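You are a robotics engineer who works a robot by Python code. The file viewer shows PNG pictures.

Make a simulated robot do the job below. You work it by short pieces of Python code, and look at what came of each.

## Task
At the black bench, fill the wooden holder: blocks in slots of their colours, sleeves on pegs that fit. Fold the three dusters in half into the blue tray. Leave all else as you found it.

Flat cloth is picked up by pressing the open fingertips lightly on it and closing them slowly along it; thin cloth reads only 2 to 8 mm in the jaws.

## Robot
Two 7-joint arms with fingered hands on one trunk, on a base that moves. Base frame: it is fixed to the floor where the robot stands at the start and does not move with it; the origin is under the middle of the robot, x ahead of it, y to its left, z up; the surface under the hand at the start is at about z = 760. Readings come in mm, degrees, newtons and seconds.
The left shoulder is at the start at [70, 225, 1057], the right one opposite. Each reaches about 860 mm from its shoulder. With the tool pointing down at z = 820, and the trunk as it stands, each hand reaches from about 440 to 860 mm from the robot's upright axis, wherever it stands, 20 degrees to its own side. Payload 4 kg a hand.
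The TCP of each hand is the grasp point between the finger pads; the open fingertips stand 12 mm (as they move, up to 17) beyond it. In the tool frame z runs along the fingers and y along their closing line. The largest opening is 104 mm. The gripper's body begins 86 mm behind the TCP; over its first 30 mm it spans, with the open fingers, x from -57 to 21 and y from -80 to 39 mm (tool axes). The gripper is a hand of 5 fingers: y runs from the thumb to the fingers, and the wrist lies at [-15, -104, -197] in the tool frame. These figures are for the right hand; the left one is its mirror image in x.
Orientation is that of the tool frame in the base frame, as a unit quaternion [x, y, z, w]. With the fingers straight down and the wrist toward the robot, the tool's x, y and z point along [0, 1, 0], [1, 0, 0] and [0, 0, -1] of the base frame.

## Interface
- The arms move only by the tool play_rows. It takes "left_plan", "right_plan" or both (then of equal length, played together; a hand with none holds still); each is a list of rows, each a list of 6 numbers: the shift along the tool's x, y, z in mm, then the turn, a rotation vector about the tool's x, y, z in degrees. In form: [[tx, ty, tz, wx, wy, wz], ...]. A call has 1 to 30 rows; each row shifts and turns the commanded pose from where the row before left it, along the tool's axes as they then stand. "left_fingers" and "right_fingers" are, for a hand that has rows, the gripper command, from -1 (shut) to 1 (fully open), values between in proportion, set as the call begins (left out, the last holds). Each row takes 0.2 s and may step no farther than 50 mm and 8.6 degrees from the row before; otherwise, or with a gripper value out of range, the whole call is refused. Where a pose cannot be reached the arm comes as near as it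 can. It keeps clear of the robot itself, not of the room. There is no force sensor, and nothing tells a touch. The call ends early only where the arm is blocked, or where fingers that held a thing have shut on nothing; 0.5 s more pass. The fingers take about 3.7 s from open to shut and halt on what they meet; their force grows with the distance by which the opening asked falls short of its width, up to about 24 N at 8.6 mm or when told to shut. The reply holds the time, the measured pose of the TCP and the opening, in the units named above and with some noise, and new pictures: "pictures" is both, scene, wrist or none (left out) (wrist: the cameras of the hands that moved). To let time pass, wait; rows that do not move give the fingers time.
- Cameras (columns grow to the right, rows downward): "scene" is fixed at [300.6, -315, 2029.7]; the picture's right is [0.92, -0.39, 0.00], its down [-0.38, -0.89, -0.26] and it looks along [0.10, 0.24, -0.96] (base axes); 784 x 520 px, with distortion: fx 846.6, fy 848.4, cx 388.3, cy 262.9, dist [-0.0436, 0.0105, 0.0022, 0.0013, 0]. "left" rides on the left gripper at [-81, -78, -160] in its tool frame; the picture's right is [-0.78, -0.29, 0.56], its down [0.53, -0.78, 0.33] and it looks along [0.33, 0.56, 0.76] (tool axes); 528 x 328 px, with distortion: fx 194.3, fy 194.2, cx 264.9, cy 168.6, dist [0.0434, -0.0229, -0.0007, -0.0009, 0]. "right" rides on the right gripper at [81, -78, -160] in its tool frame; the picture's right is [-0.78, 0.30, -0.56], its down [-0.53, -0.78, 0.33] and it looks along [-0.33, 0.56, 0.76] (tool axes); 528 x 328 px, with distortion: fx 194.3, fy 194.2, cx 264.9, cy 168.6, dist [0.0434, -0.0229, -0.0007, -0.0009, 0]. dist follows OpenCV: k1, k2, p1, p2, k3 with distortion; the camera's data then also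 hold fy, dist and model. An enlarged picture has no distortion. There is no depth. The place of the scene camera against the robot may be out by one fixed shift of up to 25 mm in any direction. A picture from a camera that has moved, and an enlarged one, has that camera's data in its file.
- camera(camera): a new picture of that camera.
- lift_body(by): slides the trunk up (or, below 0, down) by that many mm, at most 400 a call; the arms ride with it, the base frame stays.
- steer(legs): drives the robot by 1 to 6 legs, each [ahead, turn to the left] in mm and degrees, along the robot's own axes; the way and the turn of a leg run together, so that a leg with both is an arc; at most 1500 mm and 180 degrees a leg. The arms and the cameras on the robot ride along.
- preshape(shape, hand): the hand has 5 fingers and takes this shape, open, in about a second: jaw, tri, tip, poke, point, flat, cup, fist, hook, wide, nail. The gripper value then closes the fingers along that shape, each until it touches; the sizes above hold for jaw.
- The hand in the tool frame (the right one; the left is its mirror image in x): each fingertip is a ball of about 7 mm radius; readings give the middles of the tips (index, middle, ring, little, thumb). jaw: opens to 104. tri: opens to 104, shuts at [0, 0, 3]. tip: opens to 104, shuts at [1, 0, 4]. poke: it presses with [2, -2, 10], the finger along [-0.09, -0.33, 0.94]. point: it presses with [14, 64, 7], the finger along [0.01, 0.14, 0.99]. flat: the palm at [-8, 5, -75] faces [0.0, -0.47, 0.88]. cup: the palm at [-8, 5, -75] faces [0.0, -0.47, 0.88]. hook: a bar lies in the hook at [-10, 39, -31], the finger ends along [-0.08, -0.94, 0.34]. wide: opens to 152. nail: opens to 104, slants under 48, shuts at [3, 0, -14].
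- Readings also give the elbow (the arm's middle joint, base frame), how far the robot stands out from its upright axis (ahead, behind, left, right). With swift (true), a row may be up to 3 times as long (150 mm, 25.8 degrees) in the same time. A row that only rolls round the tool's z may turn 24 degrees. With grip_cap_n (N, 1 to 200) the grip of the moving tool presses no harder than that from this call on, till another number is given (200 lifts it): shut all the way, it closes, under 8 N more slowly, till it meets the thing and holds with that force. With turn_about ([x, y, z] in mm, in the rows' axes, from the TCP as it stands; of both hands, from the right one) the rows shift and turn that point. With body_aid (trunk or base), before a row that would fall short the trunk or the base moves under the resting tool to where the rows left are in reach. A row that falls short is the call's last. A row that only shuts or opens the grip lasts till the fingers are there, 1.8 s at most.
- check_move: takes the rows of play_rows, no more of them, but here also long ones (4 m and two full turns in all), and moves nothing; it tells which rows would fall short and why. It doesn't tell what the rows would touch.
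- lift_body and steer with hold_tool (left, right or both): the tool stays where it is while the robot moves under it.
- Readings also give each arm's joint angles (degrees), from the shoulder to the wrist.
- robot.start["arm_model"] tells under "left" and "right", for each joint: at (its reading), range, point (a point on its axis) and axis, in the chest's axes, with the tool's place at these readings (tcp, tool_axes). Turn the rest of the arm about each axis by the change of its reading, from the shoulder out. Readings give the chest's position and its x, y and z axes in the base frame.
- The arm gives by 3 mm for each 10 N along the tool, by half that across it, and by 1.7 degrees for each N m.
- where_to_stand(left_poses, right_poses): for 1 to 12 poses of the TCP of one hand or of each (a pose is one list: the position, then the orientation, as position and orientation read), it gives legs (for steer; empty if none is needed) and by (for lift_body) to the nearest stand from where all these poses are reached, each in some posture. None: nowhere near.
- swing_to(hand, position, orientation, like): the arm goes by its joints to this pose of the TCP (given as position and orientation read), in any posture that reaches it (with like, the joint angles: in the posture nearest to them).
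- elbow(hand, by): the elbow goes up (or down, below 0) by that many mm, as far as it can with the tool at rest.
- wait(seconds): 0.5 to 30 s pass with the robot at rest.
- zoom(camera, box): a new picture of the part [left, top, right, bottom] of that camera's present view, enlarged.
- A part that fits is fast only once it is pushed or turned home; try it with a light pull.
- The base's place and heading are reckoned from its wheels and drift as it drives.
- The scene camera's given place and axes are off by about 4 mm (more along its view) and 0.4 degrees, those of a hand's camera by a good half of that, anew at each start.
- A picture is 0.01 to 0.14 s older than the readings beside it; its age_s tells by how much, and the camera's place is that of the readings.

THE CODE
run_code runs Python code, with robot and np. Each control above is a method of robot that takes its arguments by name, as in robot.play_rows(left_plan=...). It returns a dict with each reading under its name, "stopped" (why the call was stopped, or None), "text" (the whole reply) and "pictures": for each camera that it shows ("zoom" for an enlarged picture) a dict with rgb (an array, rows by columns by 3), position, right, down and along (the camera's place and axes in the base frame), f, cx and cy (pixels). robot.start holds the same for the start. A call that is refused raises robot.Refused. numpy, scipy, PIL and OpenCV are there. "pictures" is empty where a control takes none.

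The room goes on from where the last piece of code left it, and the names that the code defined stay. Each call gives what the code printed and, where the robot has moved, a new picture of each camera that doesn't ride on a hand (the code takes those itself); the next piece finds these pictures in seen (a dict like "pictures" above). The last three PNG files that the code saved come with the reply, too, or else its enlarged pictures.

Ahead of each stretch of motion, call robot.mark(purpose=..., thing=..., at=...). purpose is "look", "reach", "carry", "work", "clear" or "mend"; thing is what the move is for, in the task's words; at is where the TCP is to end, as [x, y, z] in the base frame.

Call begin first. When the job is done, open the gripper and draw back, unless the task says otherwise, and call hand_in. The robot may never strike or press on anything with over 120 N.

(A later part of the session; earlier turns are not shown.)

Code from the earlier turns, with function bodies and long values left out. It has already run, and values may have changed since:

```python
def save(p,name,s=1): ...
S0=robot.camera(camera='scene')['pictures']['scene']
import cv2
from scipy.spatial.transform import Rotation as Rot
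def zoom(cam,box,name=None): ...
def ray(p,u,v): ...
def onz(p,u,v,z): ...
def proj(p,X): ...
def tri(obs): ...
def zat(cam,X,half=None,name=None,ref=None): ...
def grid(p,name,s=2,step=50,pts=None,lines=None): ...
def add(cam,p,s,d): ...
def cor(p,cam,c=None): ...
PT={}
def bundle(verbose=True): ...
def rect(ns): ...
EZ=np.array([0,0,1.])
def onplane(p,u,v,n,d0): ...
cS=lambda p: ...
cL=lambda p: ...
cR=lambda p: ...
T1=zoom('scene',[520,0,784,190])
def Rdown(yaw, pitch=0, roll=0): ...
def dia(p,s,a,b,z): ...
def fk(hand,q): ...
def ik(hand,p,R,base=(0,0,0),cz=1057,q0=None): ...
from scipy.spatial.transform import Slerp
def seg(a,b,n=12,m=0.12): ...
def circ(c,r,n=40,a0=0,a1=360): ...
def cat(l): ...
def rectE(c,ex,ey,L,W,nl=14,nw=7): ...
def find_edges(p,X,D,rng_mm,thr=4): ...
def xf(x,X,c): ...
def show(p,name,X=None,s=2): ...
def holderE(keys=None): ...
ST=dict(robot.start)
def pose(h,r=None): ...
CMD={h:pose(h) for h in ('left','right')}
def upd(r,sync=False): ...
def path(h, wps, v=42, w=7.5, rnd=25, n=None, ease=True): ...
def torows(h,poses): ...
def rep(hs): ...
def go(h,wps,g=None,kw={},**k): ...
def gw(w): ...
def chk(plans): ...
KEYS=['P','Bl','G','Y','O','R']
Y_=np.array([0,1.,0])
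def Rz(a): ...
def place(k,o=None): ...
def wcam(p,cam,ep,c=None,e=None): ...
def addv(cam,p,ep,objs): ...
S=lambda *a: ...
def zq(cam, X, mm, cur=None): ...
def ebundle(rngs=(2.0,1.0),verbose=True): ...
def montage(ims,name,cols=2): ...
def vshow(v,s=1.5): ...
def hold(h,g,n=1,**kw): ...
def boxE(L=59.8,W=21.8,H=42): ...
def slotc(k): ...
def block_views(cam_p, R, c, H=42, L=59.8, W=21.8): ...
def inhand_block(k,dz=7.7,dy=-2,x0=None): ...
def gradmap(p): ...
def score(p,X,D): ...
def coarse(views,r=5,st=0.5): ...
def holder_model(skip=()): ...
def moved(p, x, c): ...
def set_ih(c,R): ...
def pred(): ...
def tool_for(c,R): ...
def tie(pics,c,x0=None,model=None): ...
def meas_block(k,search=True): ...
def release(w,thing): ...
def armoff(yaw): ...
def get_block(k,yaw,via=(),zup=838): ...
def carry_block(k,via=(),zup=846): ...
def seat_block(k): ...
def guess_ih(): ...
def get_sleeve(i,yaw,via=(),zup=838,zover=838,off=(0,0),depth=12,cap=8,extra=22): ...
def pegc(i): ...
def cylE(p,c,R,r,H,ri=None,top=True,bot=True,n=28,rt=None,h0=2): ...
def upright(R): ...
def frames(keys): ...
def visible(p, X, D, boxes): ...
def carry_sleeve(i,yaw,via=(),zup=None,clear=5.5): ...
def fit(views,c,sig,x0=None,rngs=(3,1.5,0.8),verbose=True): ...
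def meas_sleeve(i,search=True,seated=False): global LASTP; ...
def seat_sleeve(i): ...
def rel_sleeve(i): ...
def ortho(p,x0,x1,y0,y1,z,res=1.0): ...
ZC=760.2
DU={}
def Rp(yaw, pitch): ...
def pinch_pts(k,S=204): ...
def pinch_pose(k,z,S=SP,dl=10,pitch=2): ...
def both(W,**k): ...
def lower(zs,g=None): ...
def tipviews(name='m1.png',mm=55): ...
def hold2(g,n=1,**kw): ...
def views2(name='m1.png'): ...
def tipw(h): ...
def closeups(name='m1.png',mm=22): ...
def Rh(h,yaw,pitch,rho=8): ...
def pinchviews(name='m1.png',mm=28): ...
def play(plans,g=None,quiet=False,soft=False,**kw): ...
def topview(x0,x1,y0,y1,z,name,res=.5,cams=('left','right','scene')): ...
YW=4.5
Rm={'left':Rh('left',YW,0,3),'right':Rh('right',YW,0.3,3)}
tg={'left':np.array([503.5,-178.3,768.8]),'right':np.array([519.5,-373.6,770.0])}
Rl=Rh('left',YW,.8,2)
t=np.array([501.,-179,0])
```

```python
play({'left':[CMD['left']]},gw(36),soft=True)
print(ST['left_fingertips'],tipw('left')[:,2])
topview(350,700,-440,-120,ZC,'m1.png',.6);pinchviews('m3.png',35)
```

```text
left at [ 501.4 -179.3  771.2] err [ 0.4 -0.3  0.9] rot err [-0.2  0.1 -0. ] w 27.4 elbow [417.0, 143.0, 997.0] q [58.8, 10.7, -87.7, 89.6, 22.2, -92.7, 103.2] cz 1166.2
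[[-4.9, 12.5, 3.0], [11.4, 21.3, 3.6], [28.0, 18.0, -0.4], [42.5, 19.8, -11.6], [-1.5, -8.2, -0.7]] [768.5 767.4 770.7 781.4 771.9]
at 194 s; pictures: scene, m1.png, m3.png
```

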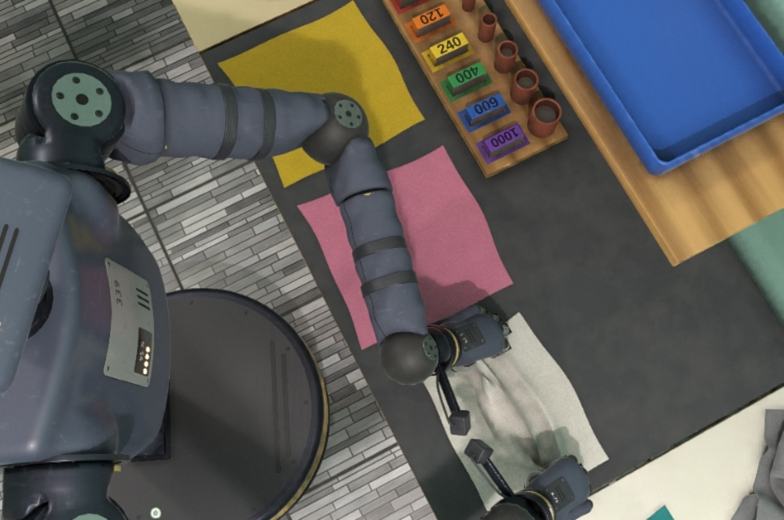

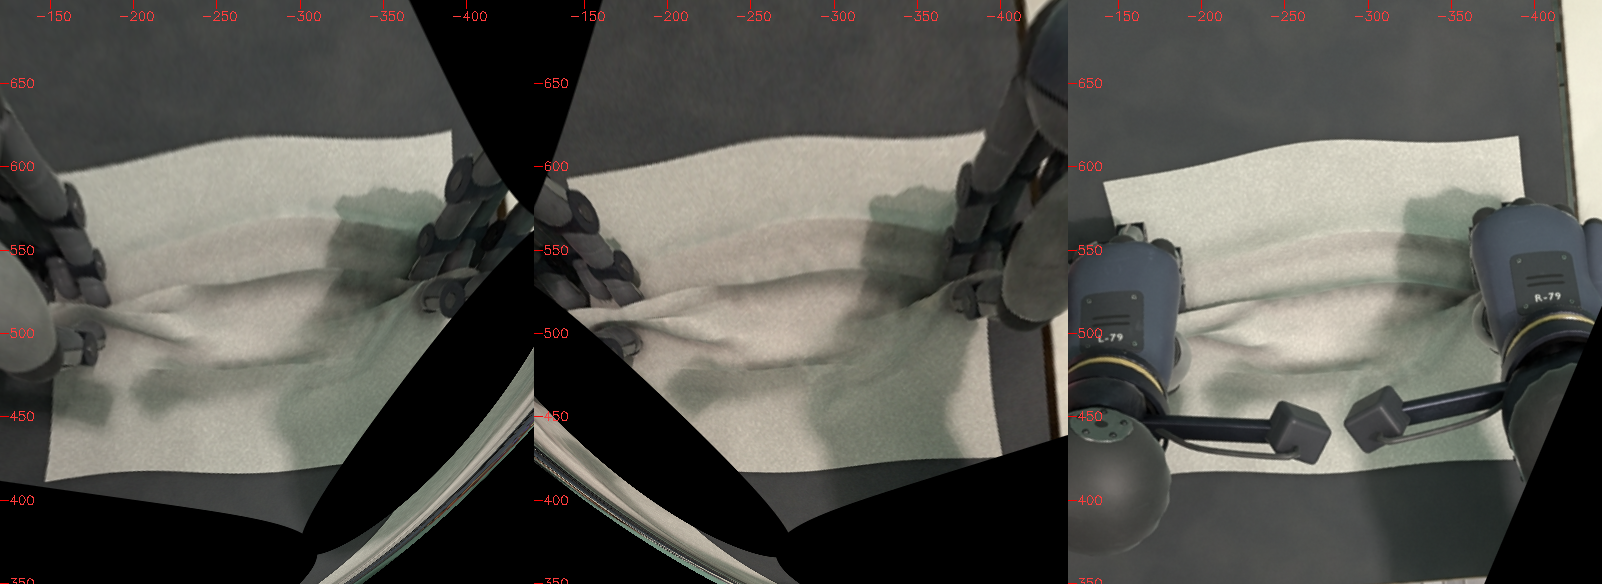

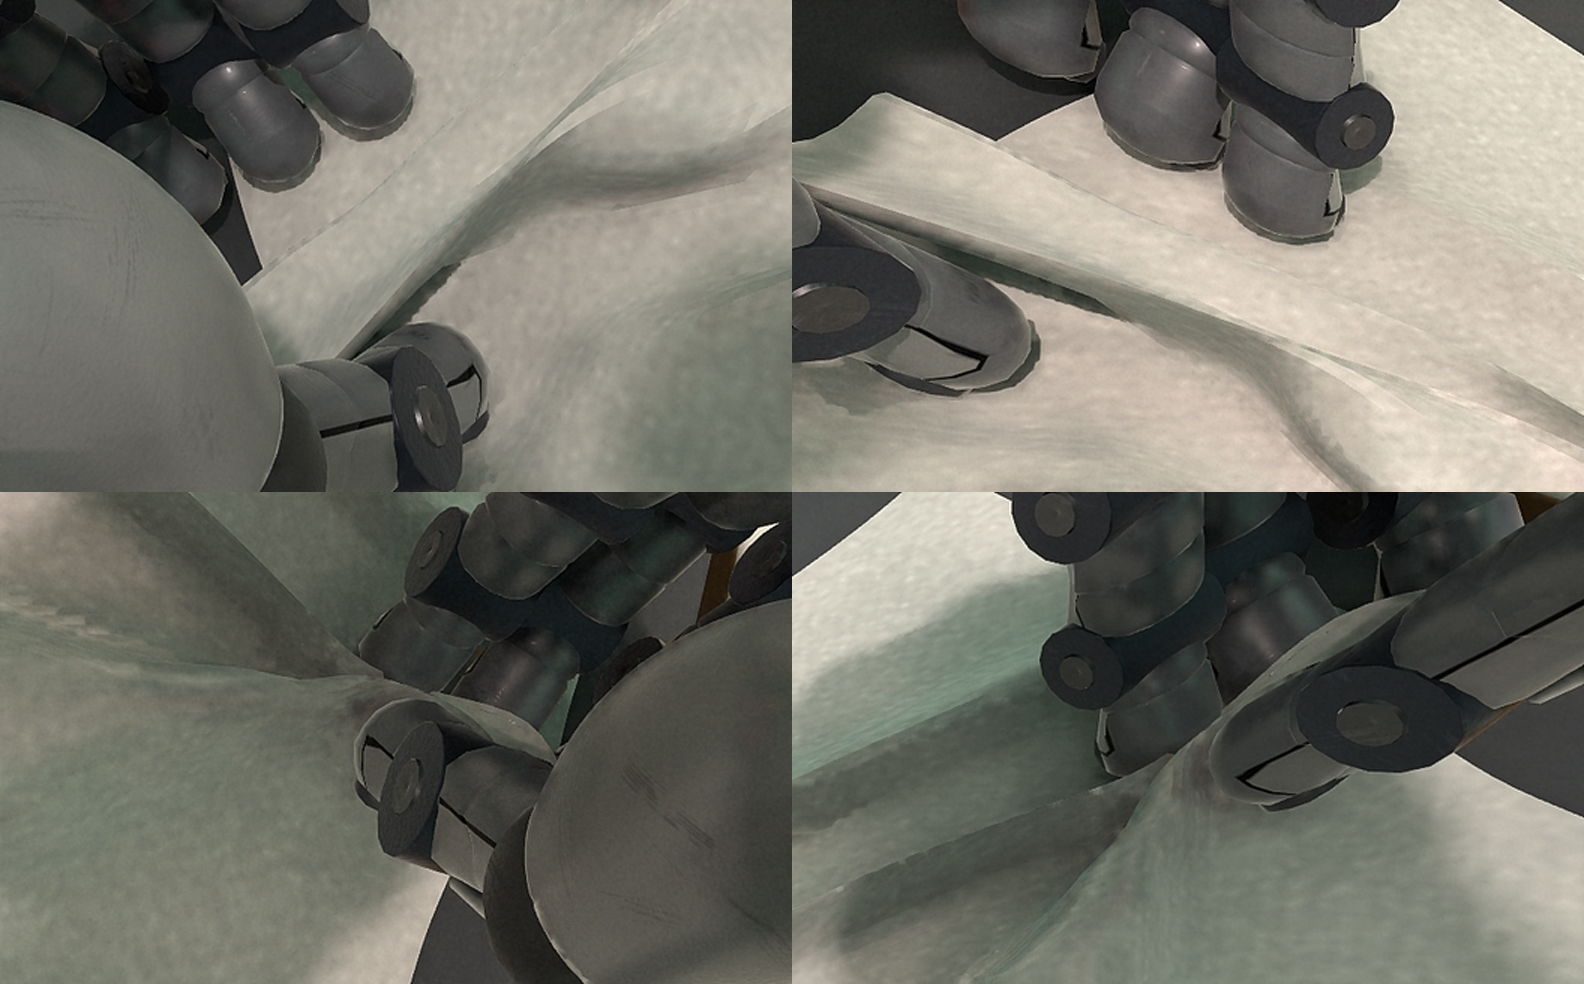

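```python
robot.mark(purpose='work',thing='white duster',at=[501,-179,771])
play({'left':[CMD['left']]},-1,soft=True,grip_cap_n=20)
robot.mark(purpose='carry',thing='white duster',at=[511,-276,812])
play({h:[(CMD[h][0]+EZ*d,CMD[h][1]) for d in (3,7,13,21,31,42)] for h in CMD},soft=True)
print(ST['left_fingertips'],ST['right_fingertips'])
views2();pinchviews('m2.png',45)
```

```text
left at [ 499.8 -179.7  771.6] err [-1.2 -0.7  1.3] rot err [-0.2  0.3 -0. ] w 4.0 elbow [417.0, 143.0, 997.0] q [58.8, 10.7, -87.6, 89.7, 22.3, -92.7, 103.2] cz 1166.2
left at [ 501.3 -179.3  812. ] err [ 0.3 -0.3 -0.3] rot err [-0.1  0.3 -0. ] w 0.0 elbow [427.0, 143.0, 1015.0] q [62.1, 11.4, -85.5, 93.7, 25.7, -97.1, 102.2] cz 1166.3
right at [ 519.6 -373.7  811.6] err [ 0.1 -0.1 -0.4] rot err [-0.  -0.1  0.1] w 7.8 elbow [118.0, -494.0, 1001.0] q [47.5, 41.5, -55.0, 89.9, 51.6, -56.6, 18.0] cz 1166.3
[[-5.3, 2.4, 3.5], [11.1, 4.7, 3.2], [27.3, -2.1, -0.6], [43.2, 2.4, -13.0], [1.6, -9.2, 1.8]] [[4.5, 11.1, 4.1], [-10.7, 10.6, 3.0], [-27.0, 6.7, 0.3], [-43.0, 7.3, -12.2], [1.6, -4.2, 0.4]]
at 197 s; pictures: scene, m1.png, m2.png
```

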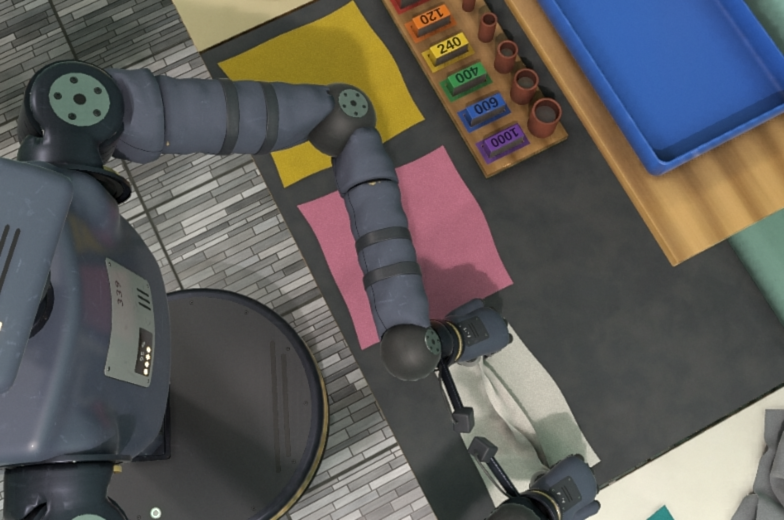

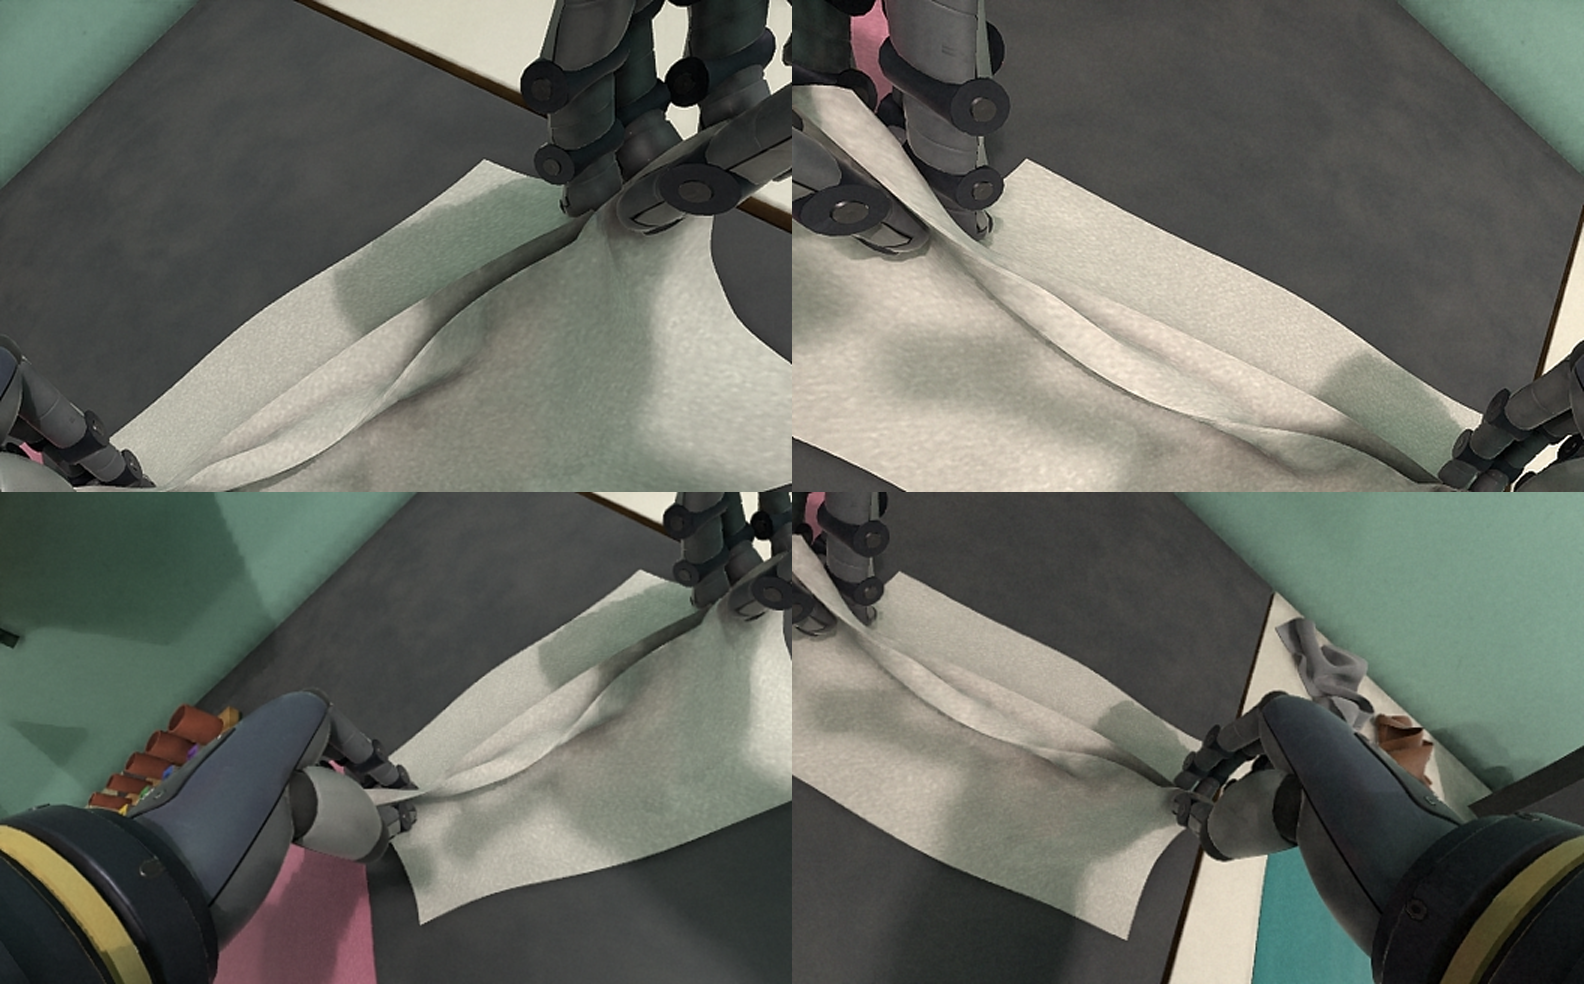

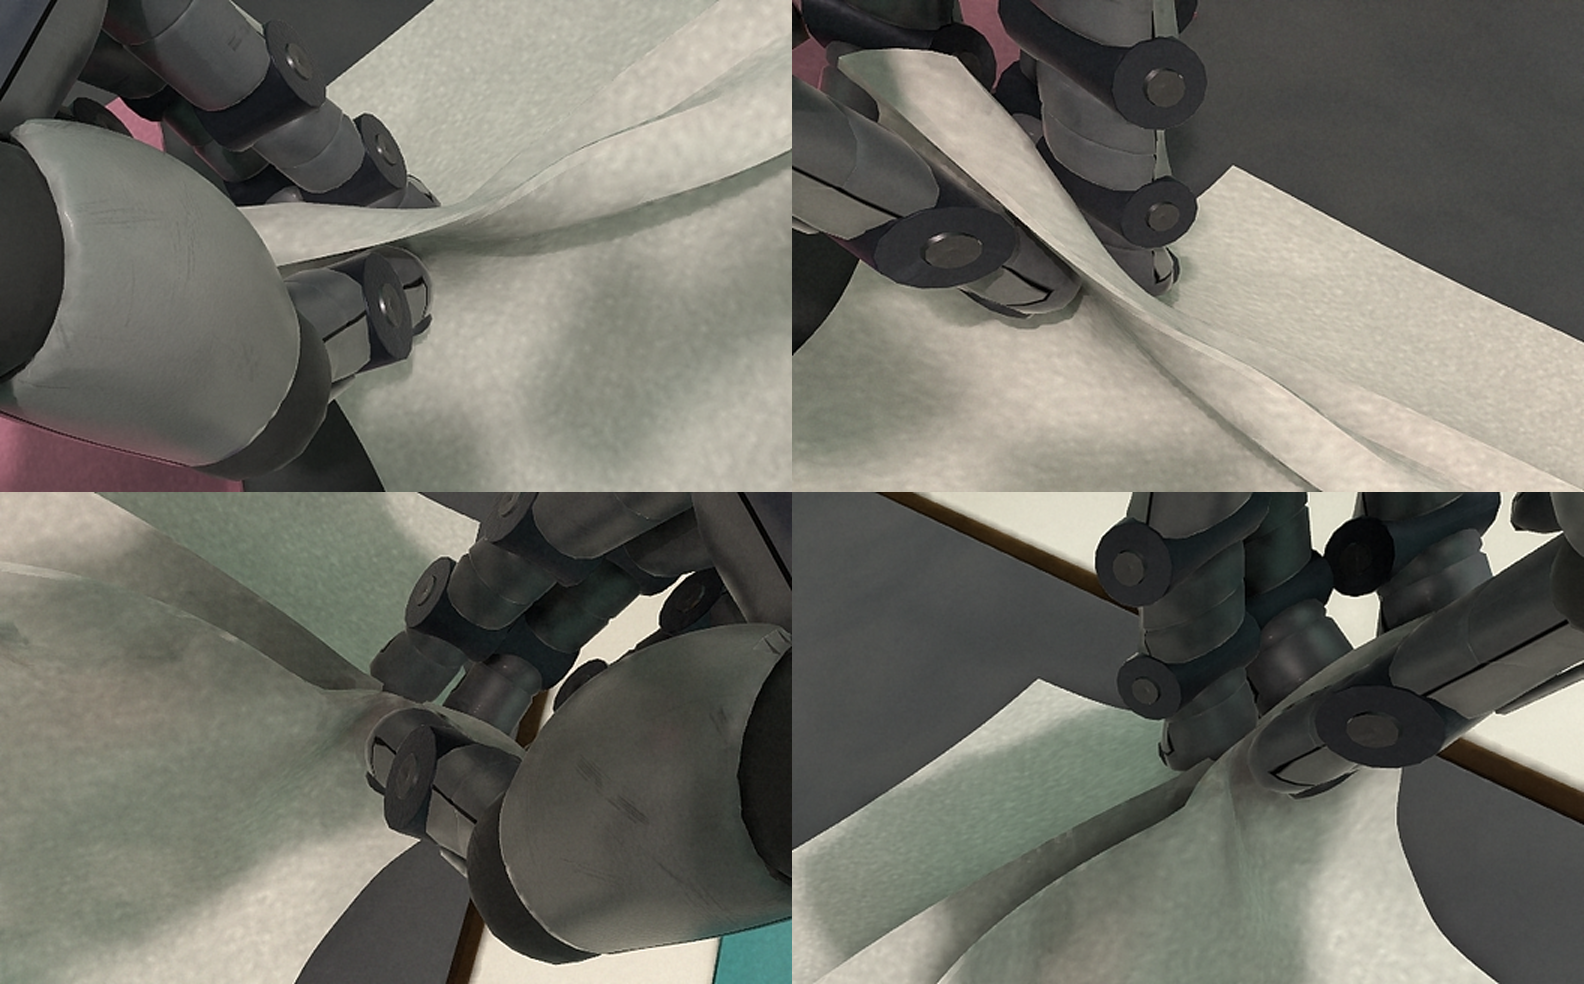

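```python
robot.mark(purpose='carry',thing='white duster',at=[511,-276,917])
r=upd(robot.lift_body(by=105),True);print(r['stopped']);rep(CMD)
views2();zoom('scene',[370,290,630,520],'m2.png');
```

```text
None
left at [ 501.1 -179.5  916.2] err [0. 0. 0.] rot err [0. 0. 0.] w 0.0 elbow [427.0, 143.0, 1120.0] q [62.2, 11.4, -85.8, 93.7, 25.8, -97.0, 102.4] cz 1271.5
right at [ 519.1 -373.8  915.4] err [0. 0. 0.] rot err [0. 0. 0.] w 7.8 elbow [118.0, -494.0, 1106.0] q [47.5, 41.6, -55.2, 89.9, 51.7, -56.4, 18.1] cz 1271.5
at 199 s; pictures: scene, m1.png, m2.png
```

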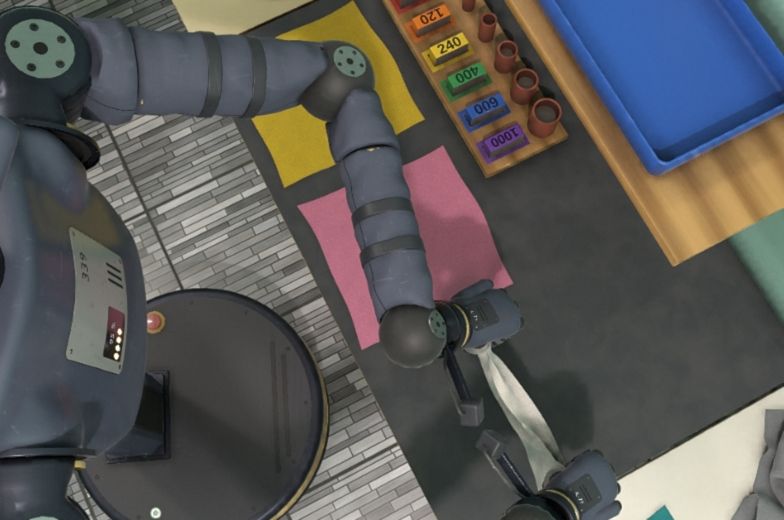

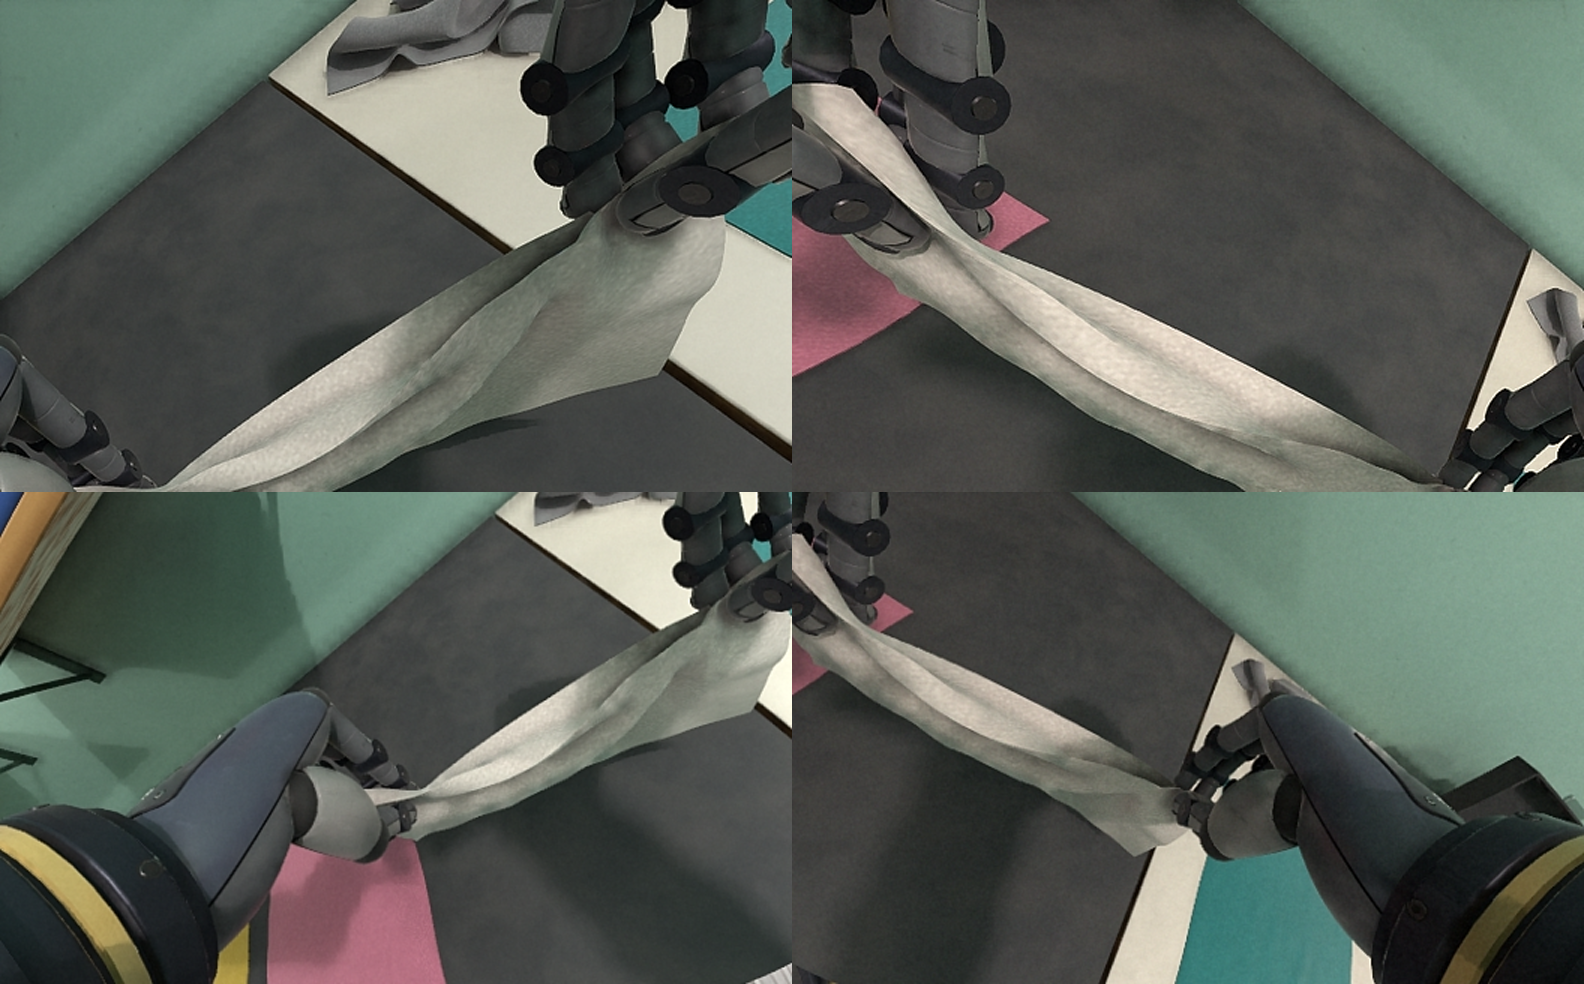

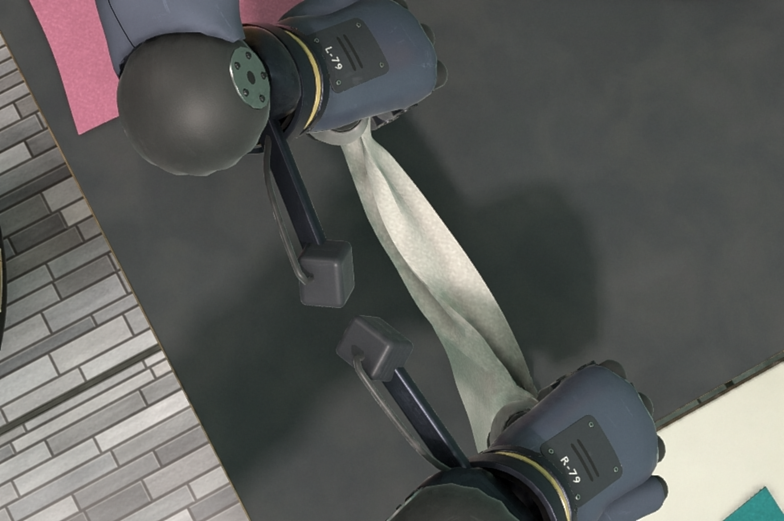

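```python
def pair(c,yaw,pitch,S=195.5,rho=5):
    u=Rz(yaw)@Y_;c=np.array(c,float)
    return {h:(c+u*S/2*sg,Rh(h,yaw,pitch,rho)) for h,sg in(('left',1),('right',-1))}
def pairpath(P,**k):
    # P: list of (pair,speed or None); both hands share one timing
    hs=('left','right');v=k.get('v',40);w=k.get('w',6)
    prev={h:CMD[h] for h in hs};cost=[]
    for q,sp in P:
        cost.append(max(max(np.linalg.norm(q[h][0]-prev[h][0])/(sp or v),np.degrees(Rot.from_matrix(prev[h][1].T@q[h][1]).magnitude())/w) for h in hs)+1e-3);prev=q
    T=np.concatenate([[0],np.cumsum(cost)]);n=int(np.ceil(T[-1]))+1;sp=np.ones(n)
    if n>4: sp[0]=sp[-1]=.35;sp[1]=sp[-2]=.7;sp=np.insert(sp,2,1.);n+=1
    ts=np.clip(np.cumsum(sp)/sp.sum()*T[-1],0,T[-1]);out={}
    for h in hs:
        X=np.array([CMD[h][0]]+[q[h][0] for q,_ in P]);sl=Slerp(T,Rot.from_matrix(np.array([CMD[h][1]]+[q[h][1] for q,_ in P])));o=[]
        for t in ts:
            hw=min(k.get('rnd',.8),t,T[-1]-t);tt=t+np.linspace(-hw,hw,9)
            o.append((np.array([np.interp(tt,T,X[:,j]).mean() for j in range(3)]),sl(t).as_matrix()))
        out[h]=o
    return out
pl=pairpath([(pair([515,-215,1110],-8,8),None),(pair([530,-158,1310],-19.4,22),None)],v=34)
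print(len(pl['left']));r=chk(pl)
```

```text
15
every row is in reach
left fingertips at the last pose, as now bent (base frame): [[564.0, -72.0, 1309.0], [570.0, -57.0, 1309.0], [571.0, -39.0, 1308.0], [575.0, -24.0, 1319.0], [555.0, -61.0, 1306.0]]
right fingertips at the last pose, as now bent (base frame): [[511.0, -249.0, 1312.0], [505.0, -264.0, 1312.0], [495.0, -277.0, 1311.0], [487.0, -293.0, 1322.0], [495.0, -248.0, 1310.0]]
at 199 s; pictures: scene
```

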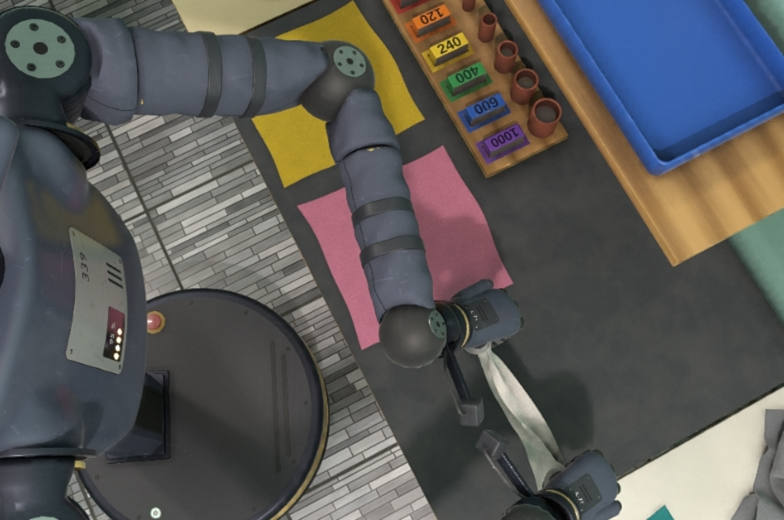

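```python
robot.mark(purpose='carry',thing='white duster',at=[790,41,1150])
play(pl)
r=upd(robot.steer(legs=[[30,21.2]]),True);print(r['stopped'],r['robot x, y, heading'],r['stands out']);rep(CMD)
cl=cL(robot.camera(camera='left')['pictures']['left']);cr=cR(robot.camera(camera='right')['pictures']['right'])
grid(cl,'m1.png',3);grid(cr,'m2.png',3)
```

```text
left at [ 561.9  -65.6 1311. ] err [-0.6  0.2  1. ] rot err [-0.1 -0.1 -0.2] w 0.0 elbow [452.0, 288.0, 1297.0] q [93.4, 38.2, -57.8, 116.7, 51.7, -95.4, 65.0] cz 1270.4
right at [ 497.7 -250.3 1311.3] err [ 0.2 -0.1  1.3] rot err [-0.3  0.1  0.1] w 4.4 elbow [237.0, -461.0, 1274.0] q [88.4, 27.4, -51.7, 114.9, 43.4, -105.7, 64.2] cz 1270.4
None [26.5, -3.5, 2.8] [590.0, 270.0, 490.0, 440.0]
left at [ 576.9  138.7 1311.1] err [0. 0. 0.] rot err [0. 0. 0.] w 0.0 elbow [347.0, 429.0, 1297.0] q [93.3, 38.3, -57.7, 116.7, 51.7, -95.3, 64.9] cz 1270.5
right at [ 583.9  -56.8 1311.1] err [0. 0. 0.] rot err [0. 0. 0.] w 2.9 elbow [418.0, -347.0, 1274.0] q [88.3, 27.3, -51.7, 115.0, 42.9, -105.9, 64.7] cz 1270.5
at 206 s; pictures: scene, m1.png, m2.png
```

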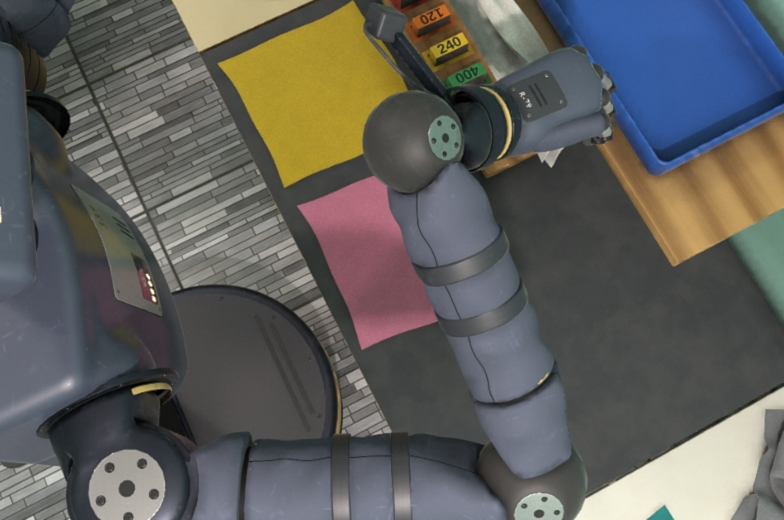

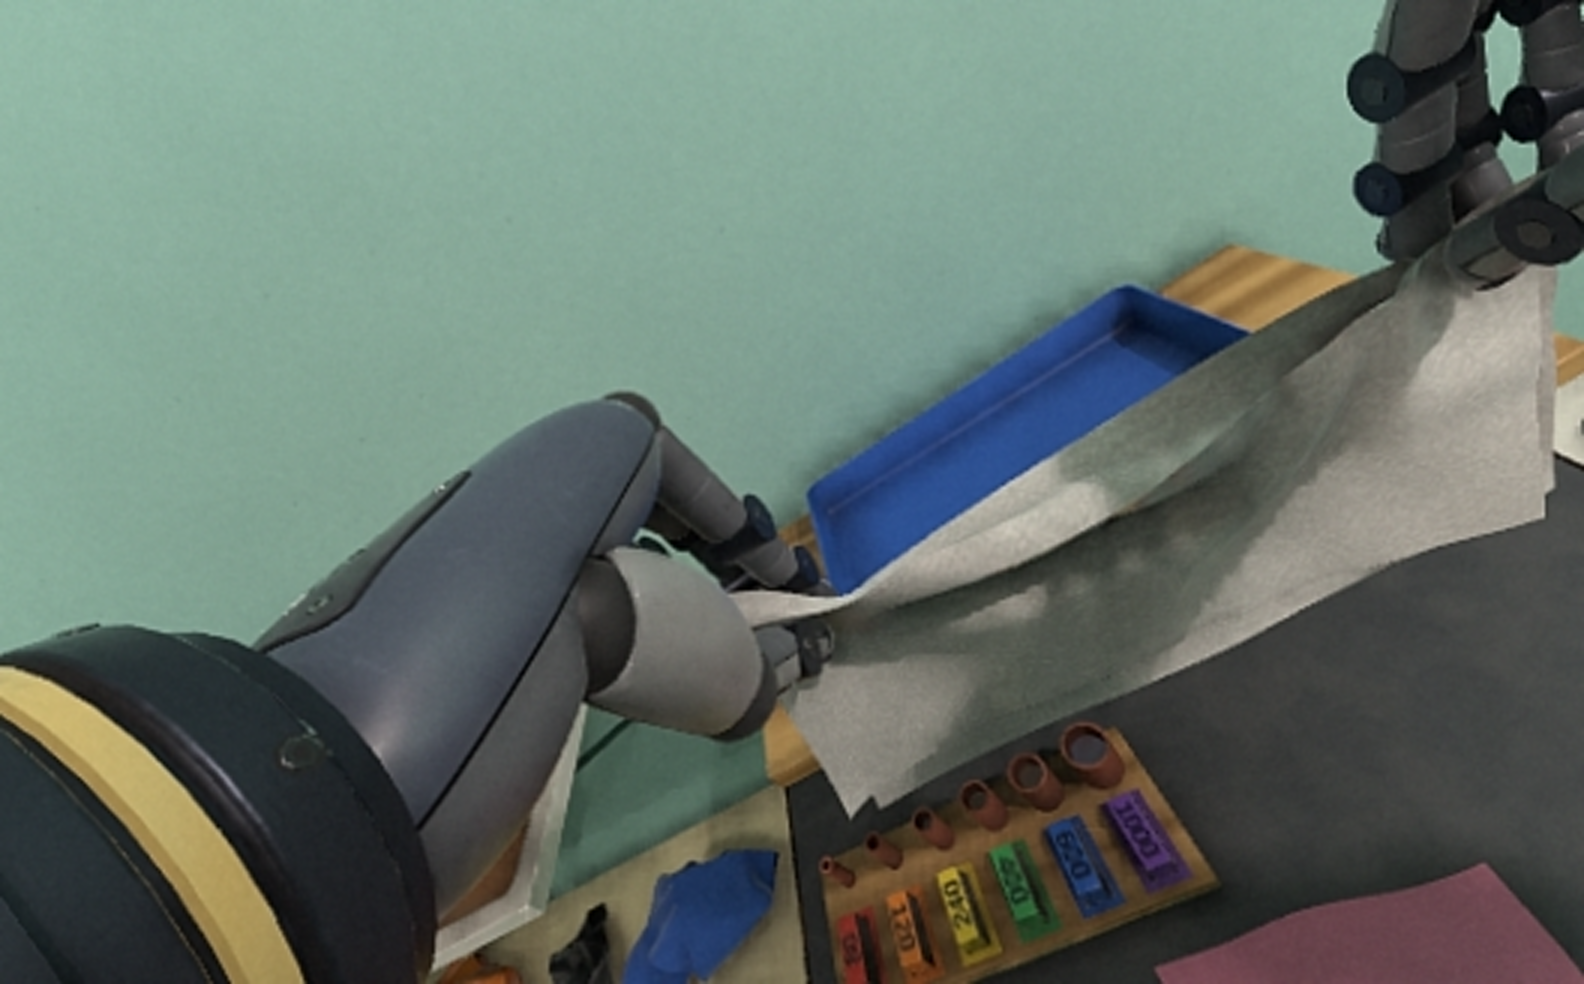

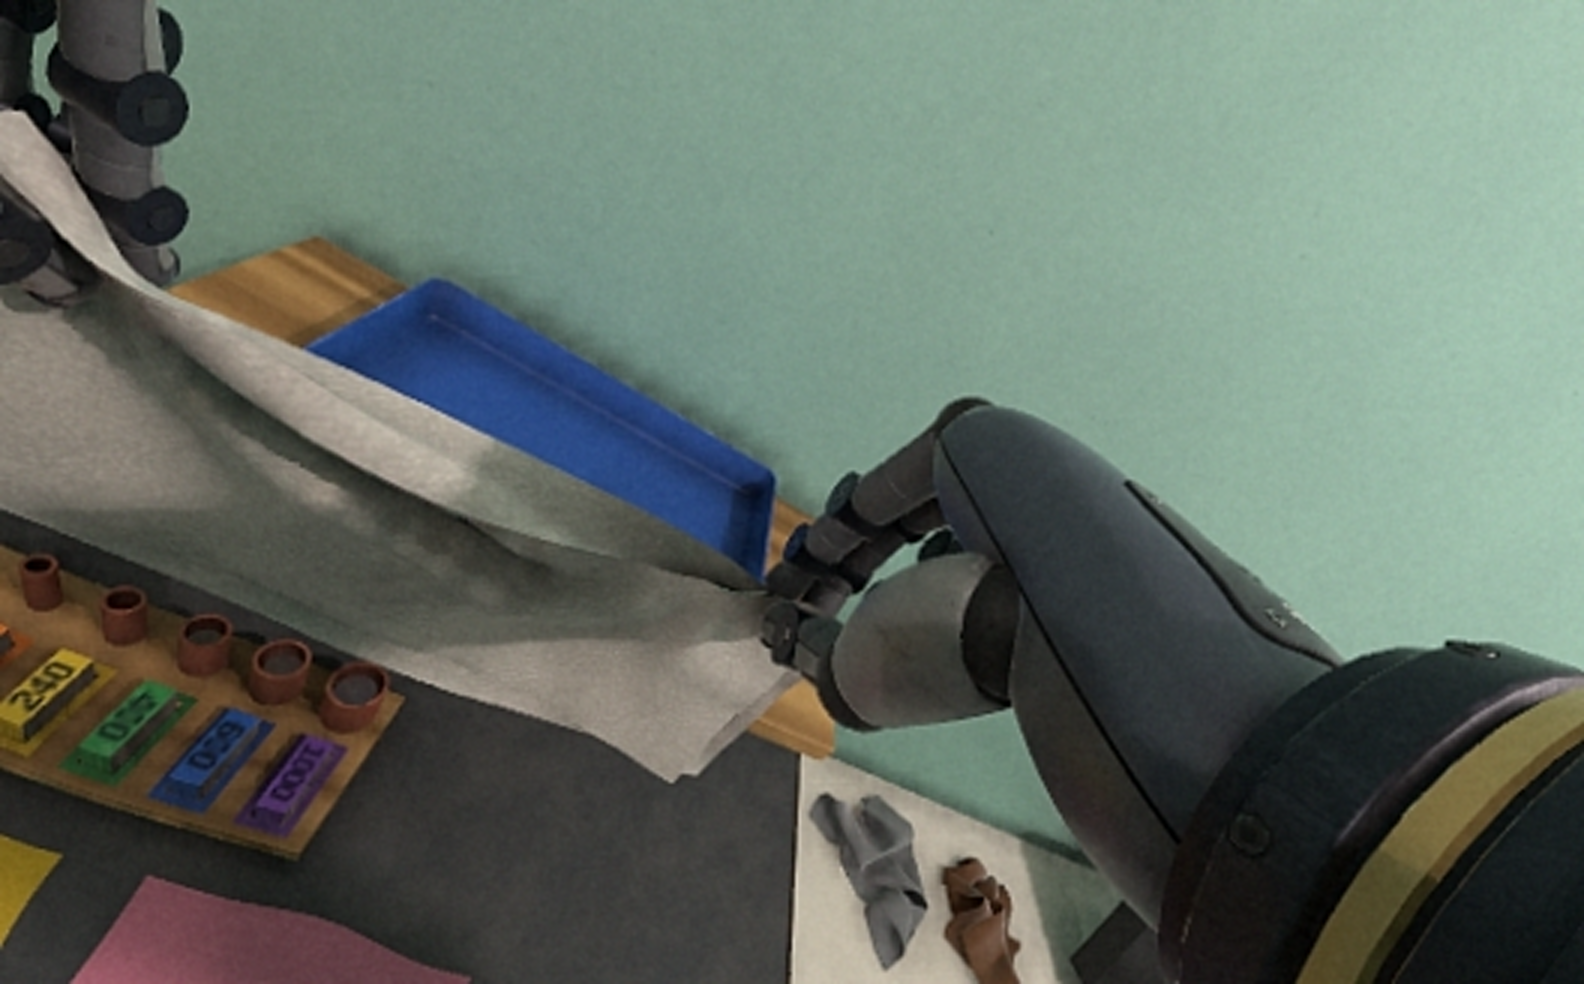

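```python
def t3(a,b): return tri([(cl,(a[0]+.5)/3-.5,(a[1]+.5)/3-.5),(cr,(b[0]+.5)/3-.5,(b[1]+.5)/3-.5)])
print('rim FL',t3((806,490),(436,277)),'rim FR',t3((1128,284),(777,472)))
print('floor FL',t3((828,515),(432,317)),'floor FR',t3((1118,330),(745,492)))
print('hang R',t3((1545,517),(672,782)))
print('pink FL',t3((1155,967),(150,877)),DU['pink'][1],'pink FR',onz(cl,1485/3,864/3,ZC),DU['pink'][2])
print('holder NR',t3((1222,886),(297,855)),PT['hNR'])
for nm,cam,X in [('l','left',[680,250,790]),('r','right',[680,170,790])]:
    p=cor(zq(cam,X,150),cam);V=[(p,*visible(p,*frames(KEYS),KEYS))]
    x=fit(V,np.array(X,float),[5,5,0,0,0,.5],coarse(V,9,1),rngs=(2.5,1.5));print(nm,x)
T2=cS(zoom('scene',[620,60,784,190]));grid(T2,'m1.png')
for z in (1160,1166):print(z,[onz(cS(T1),u/2,v/2,z) for u,v in [(880,890),(290,0),(1568,555),(1325,0),(1568,340)]])
print('bottom',[onz(cS(T1),u/2,v/2,1122) for u,v in [(835,965),(190,0),(1568,603)]])
```

```text
rim FL (array([ 882.8,  207.2, 1160.8]), [1.1, 1.1]) rim FR (array([ 894. ,  -95. , 1168.4]), [1.9, 1.9])
floor FL (array([ 910. ,  214.8, 1106.4]), [0.1, 0.1]) floor FR (array([ 926.2,  -89.4, 1112.2]), [0.3, 0.3])
hang R (array([ 576.3,  -72.8, 1204.1]), [1.3, 1.3])
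pink FL (array([600.4, 152.6, 738.1]), [0.2, 0.2]) [596.3 154.1 760.2] pink FR [598.8 -98.8 760.2] [602.6 -97.6 760.2]
holder NR (array([631.7,  70.7, 781.4]), [2.2, 2.2]) [636.8  71.8 780.2]
fit [-0.69, -3.28, 0.0, 0.0, 0.0, -0.21] n 217 inl 140 med 0.17
l [-0.7 -3.3  0.   0.   0.  -0.2]
fit [-0.2, -4.29, 0.0, 0.0, 0.0, -0.14] n 168 inl 105 med 0.18
r [-0.2 -4.3  0.   0.   0.  -0.1]
1160 [array([ 718.2, -107.9, 1160. ]), array([ 698.2,  124.1, 1160. ]), array([ 884.7,  -97.5, 1160. ]), array([ 903.2,   37.1, 1160. ]), array([ 909.9,  -54.2, 1160. ])]
1166 [array([ 715.3, -109.4, 1166. ]), array([ 695.4,  121. , 1166. ]), array([ 880.6,  -99. , 1166. ]), array([ 899. ,   34.6, 1166. ]), array([ 905.7,  -56.1, 1166. ])]
bottom [array([ 719.8, -110.1, 1122. ]), array([ 695. ,  152.3, 1122. ]), array([ 904.6,  -97.7, 1122. ])]
at 206 s; pictures: m1.png
```

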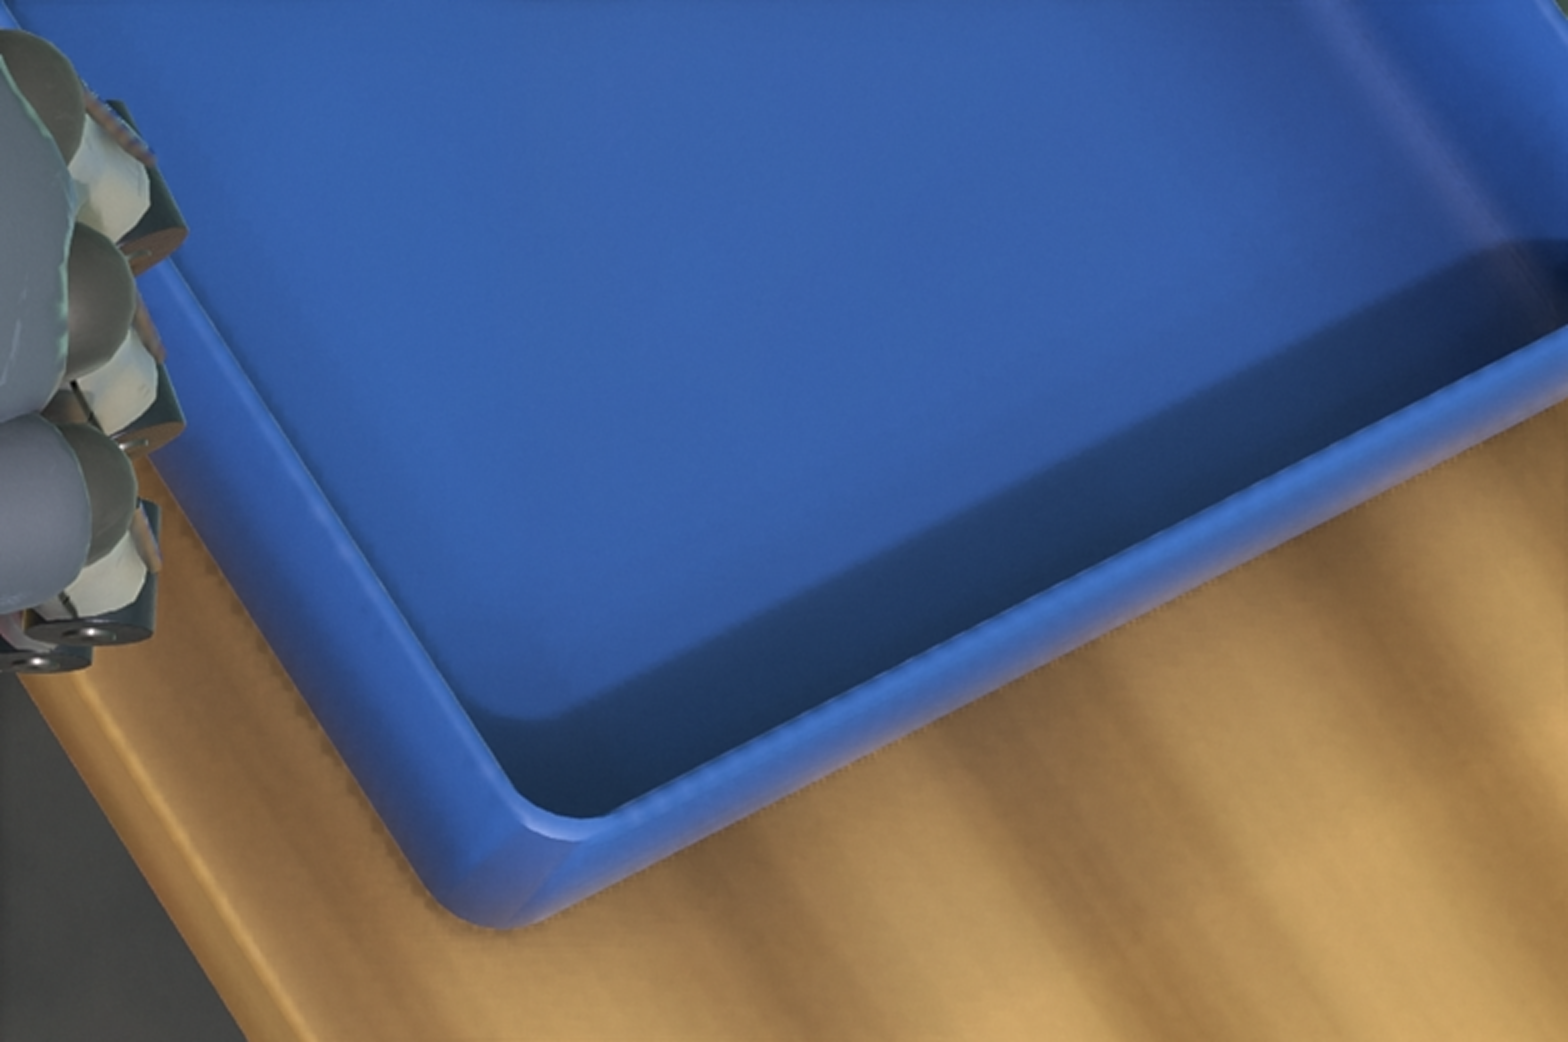

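```python
def sideview(p,h,Tp,xo,name=None,res=.25):
    P0,R=Tp;ys=np.arange(-100,60,res);zs=np.arange(-110,25,res);ZZ,YY=np.meshgrid(zs,ys,indexing='ij')
    P=P0+R[:,0]*xo+YY.reshape(-1,1)*R[:,1]+ZZ.reshape(-1,1)*R[:,2];uv=proj(p,P).astype(np.float32)
    im=cv2.remap(p['rgb'],uv[:,0].reshape(ZZ.shape),uv[:,1].reshape(ZZ.shape),cv2.INTER_LINEAR).copy()
    for y in range(-100,60,20): cv2.line(im,(int((y+100)/res),0),(int((y+100)/res),im.shape[0]),(0,255,255),1);cv2.putText(im,str(y),(int((y+100)/res)+2,12),0,.45,(255,255,0),1)
    for z in range(-100,25,20): cv2.line(im,(0,int((z+110)/res)),(im.shape[1],int((z+110)/res)),(0,255,255),1);cv2.putText(im,str(z),(2,int((z+110)/res)-2),0,.45,(255,255,0),1)
    return im
# own camera and the other hand's camera, on the thumb's plane
montage([sideview(cl,'left',pose('left'),0),sideview(cr,'left',pose('left'),0),sideview(cl,'right',pose('right'),0),sideview(cS(S0),'left',pose('left',robot.start),0)],'m1.png')
```

```text
at 206 s; pictures: m1.png
```

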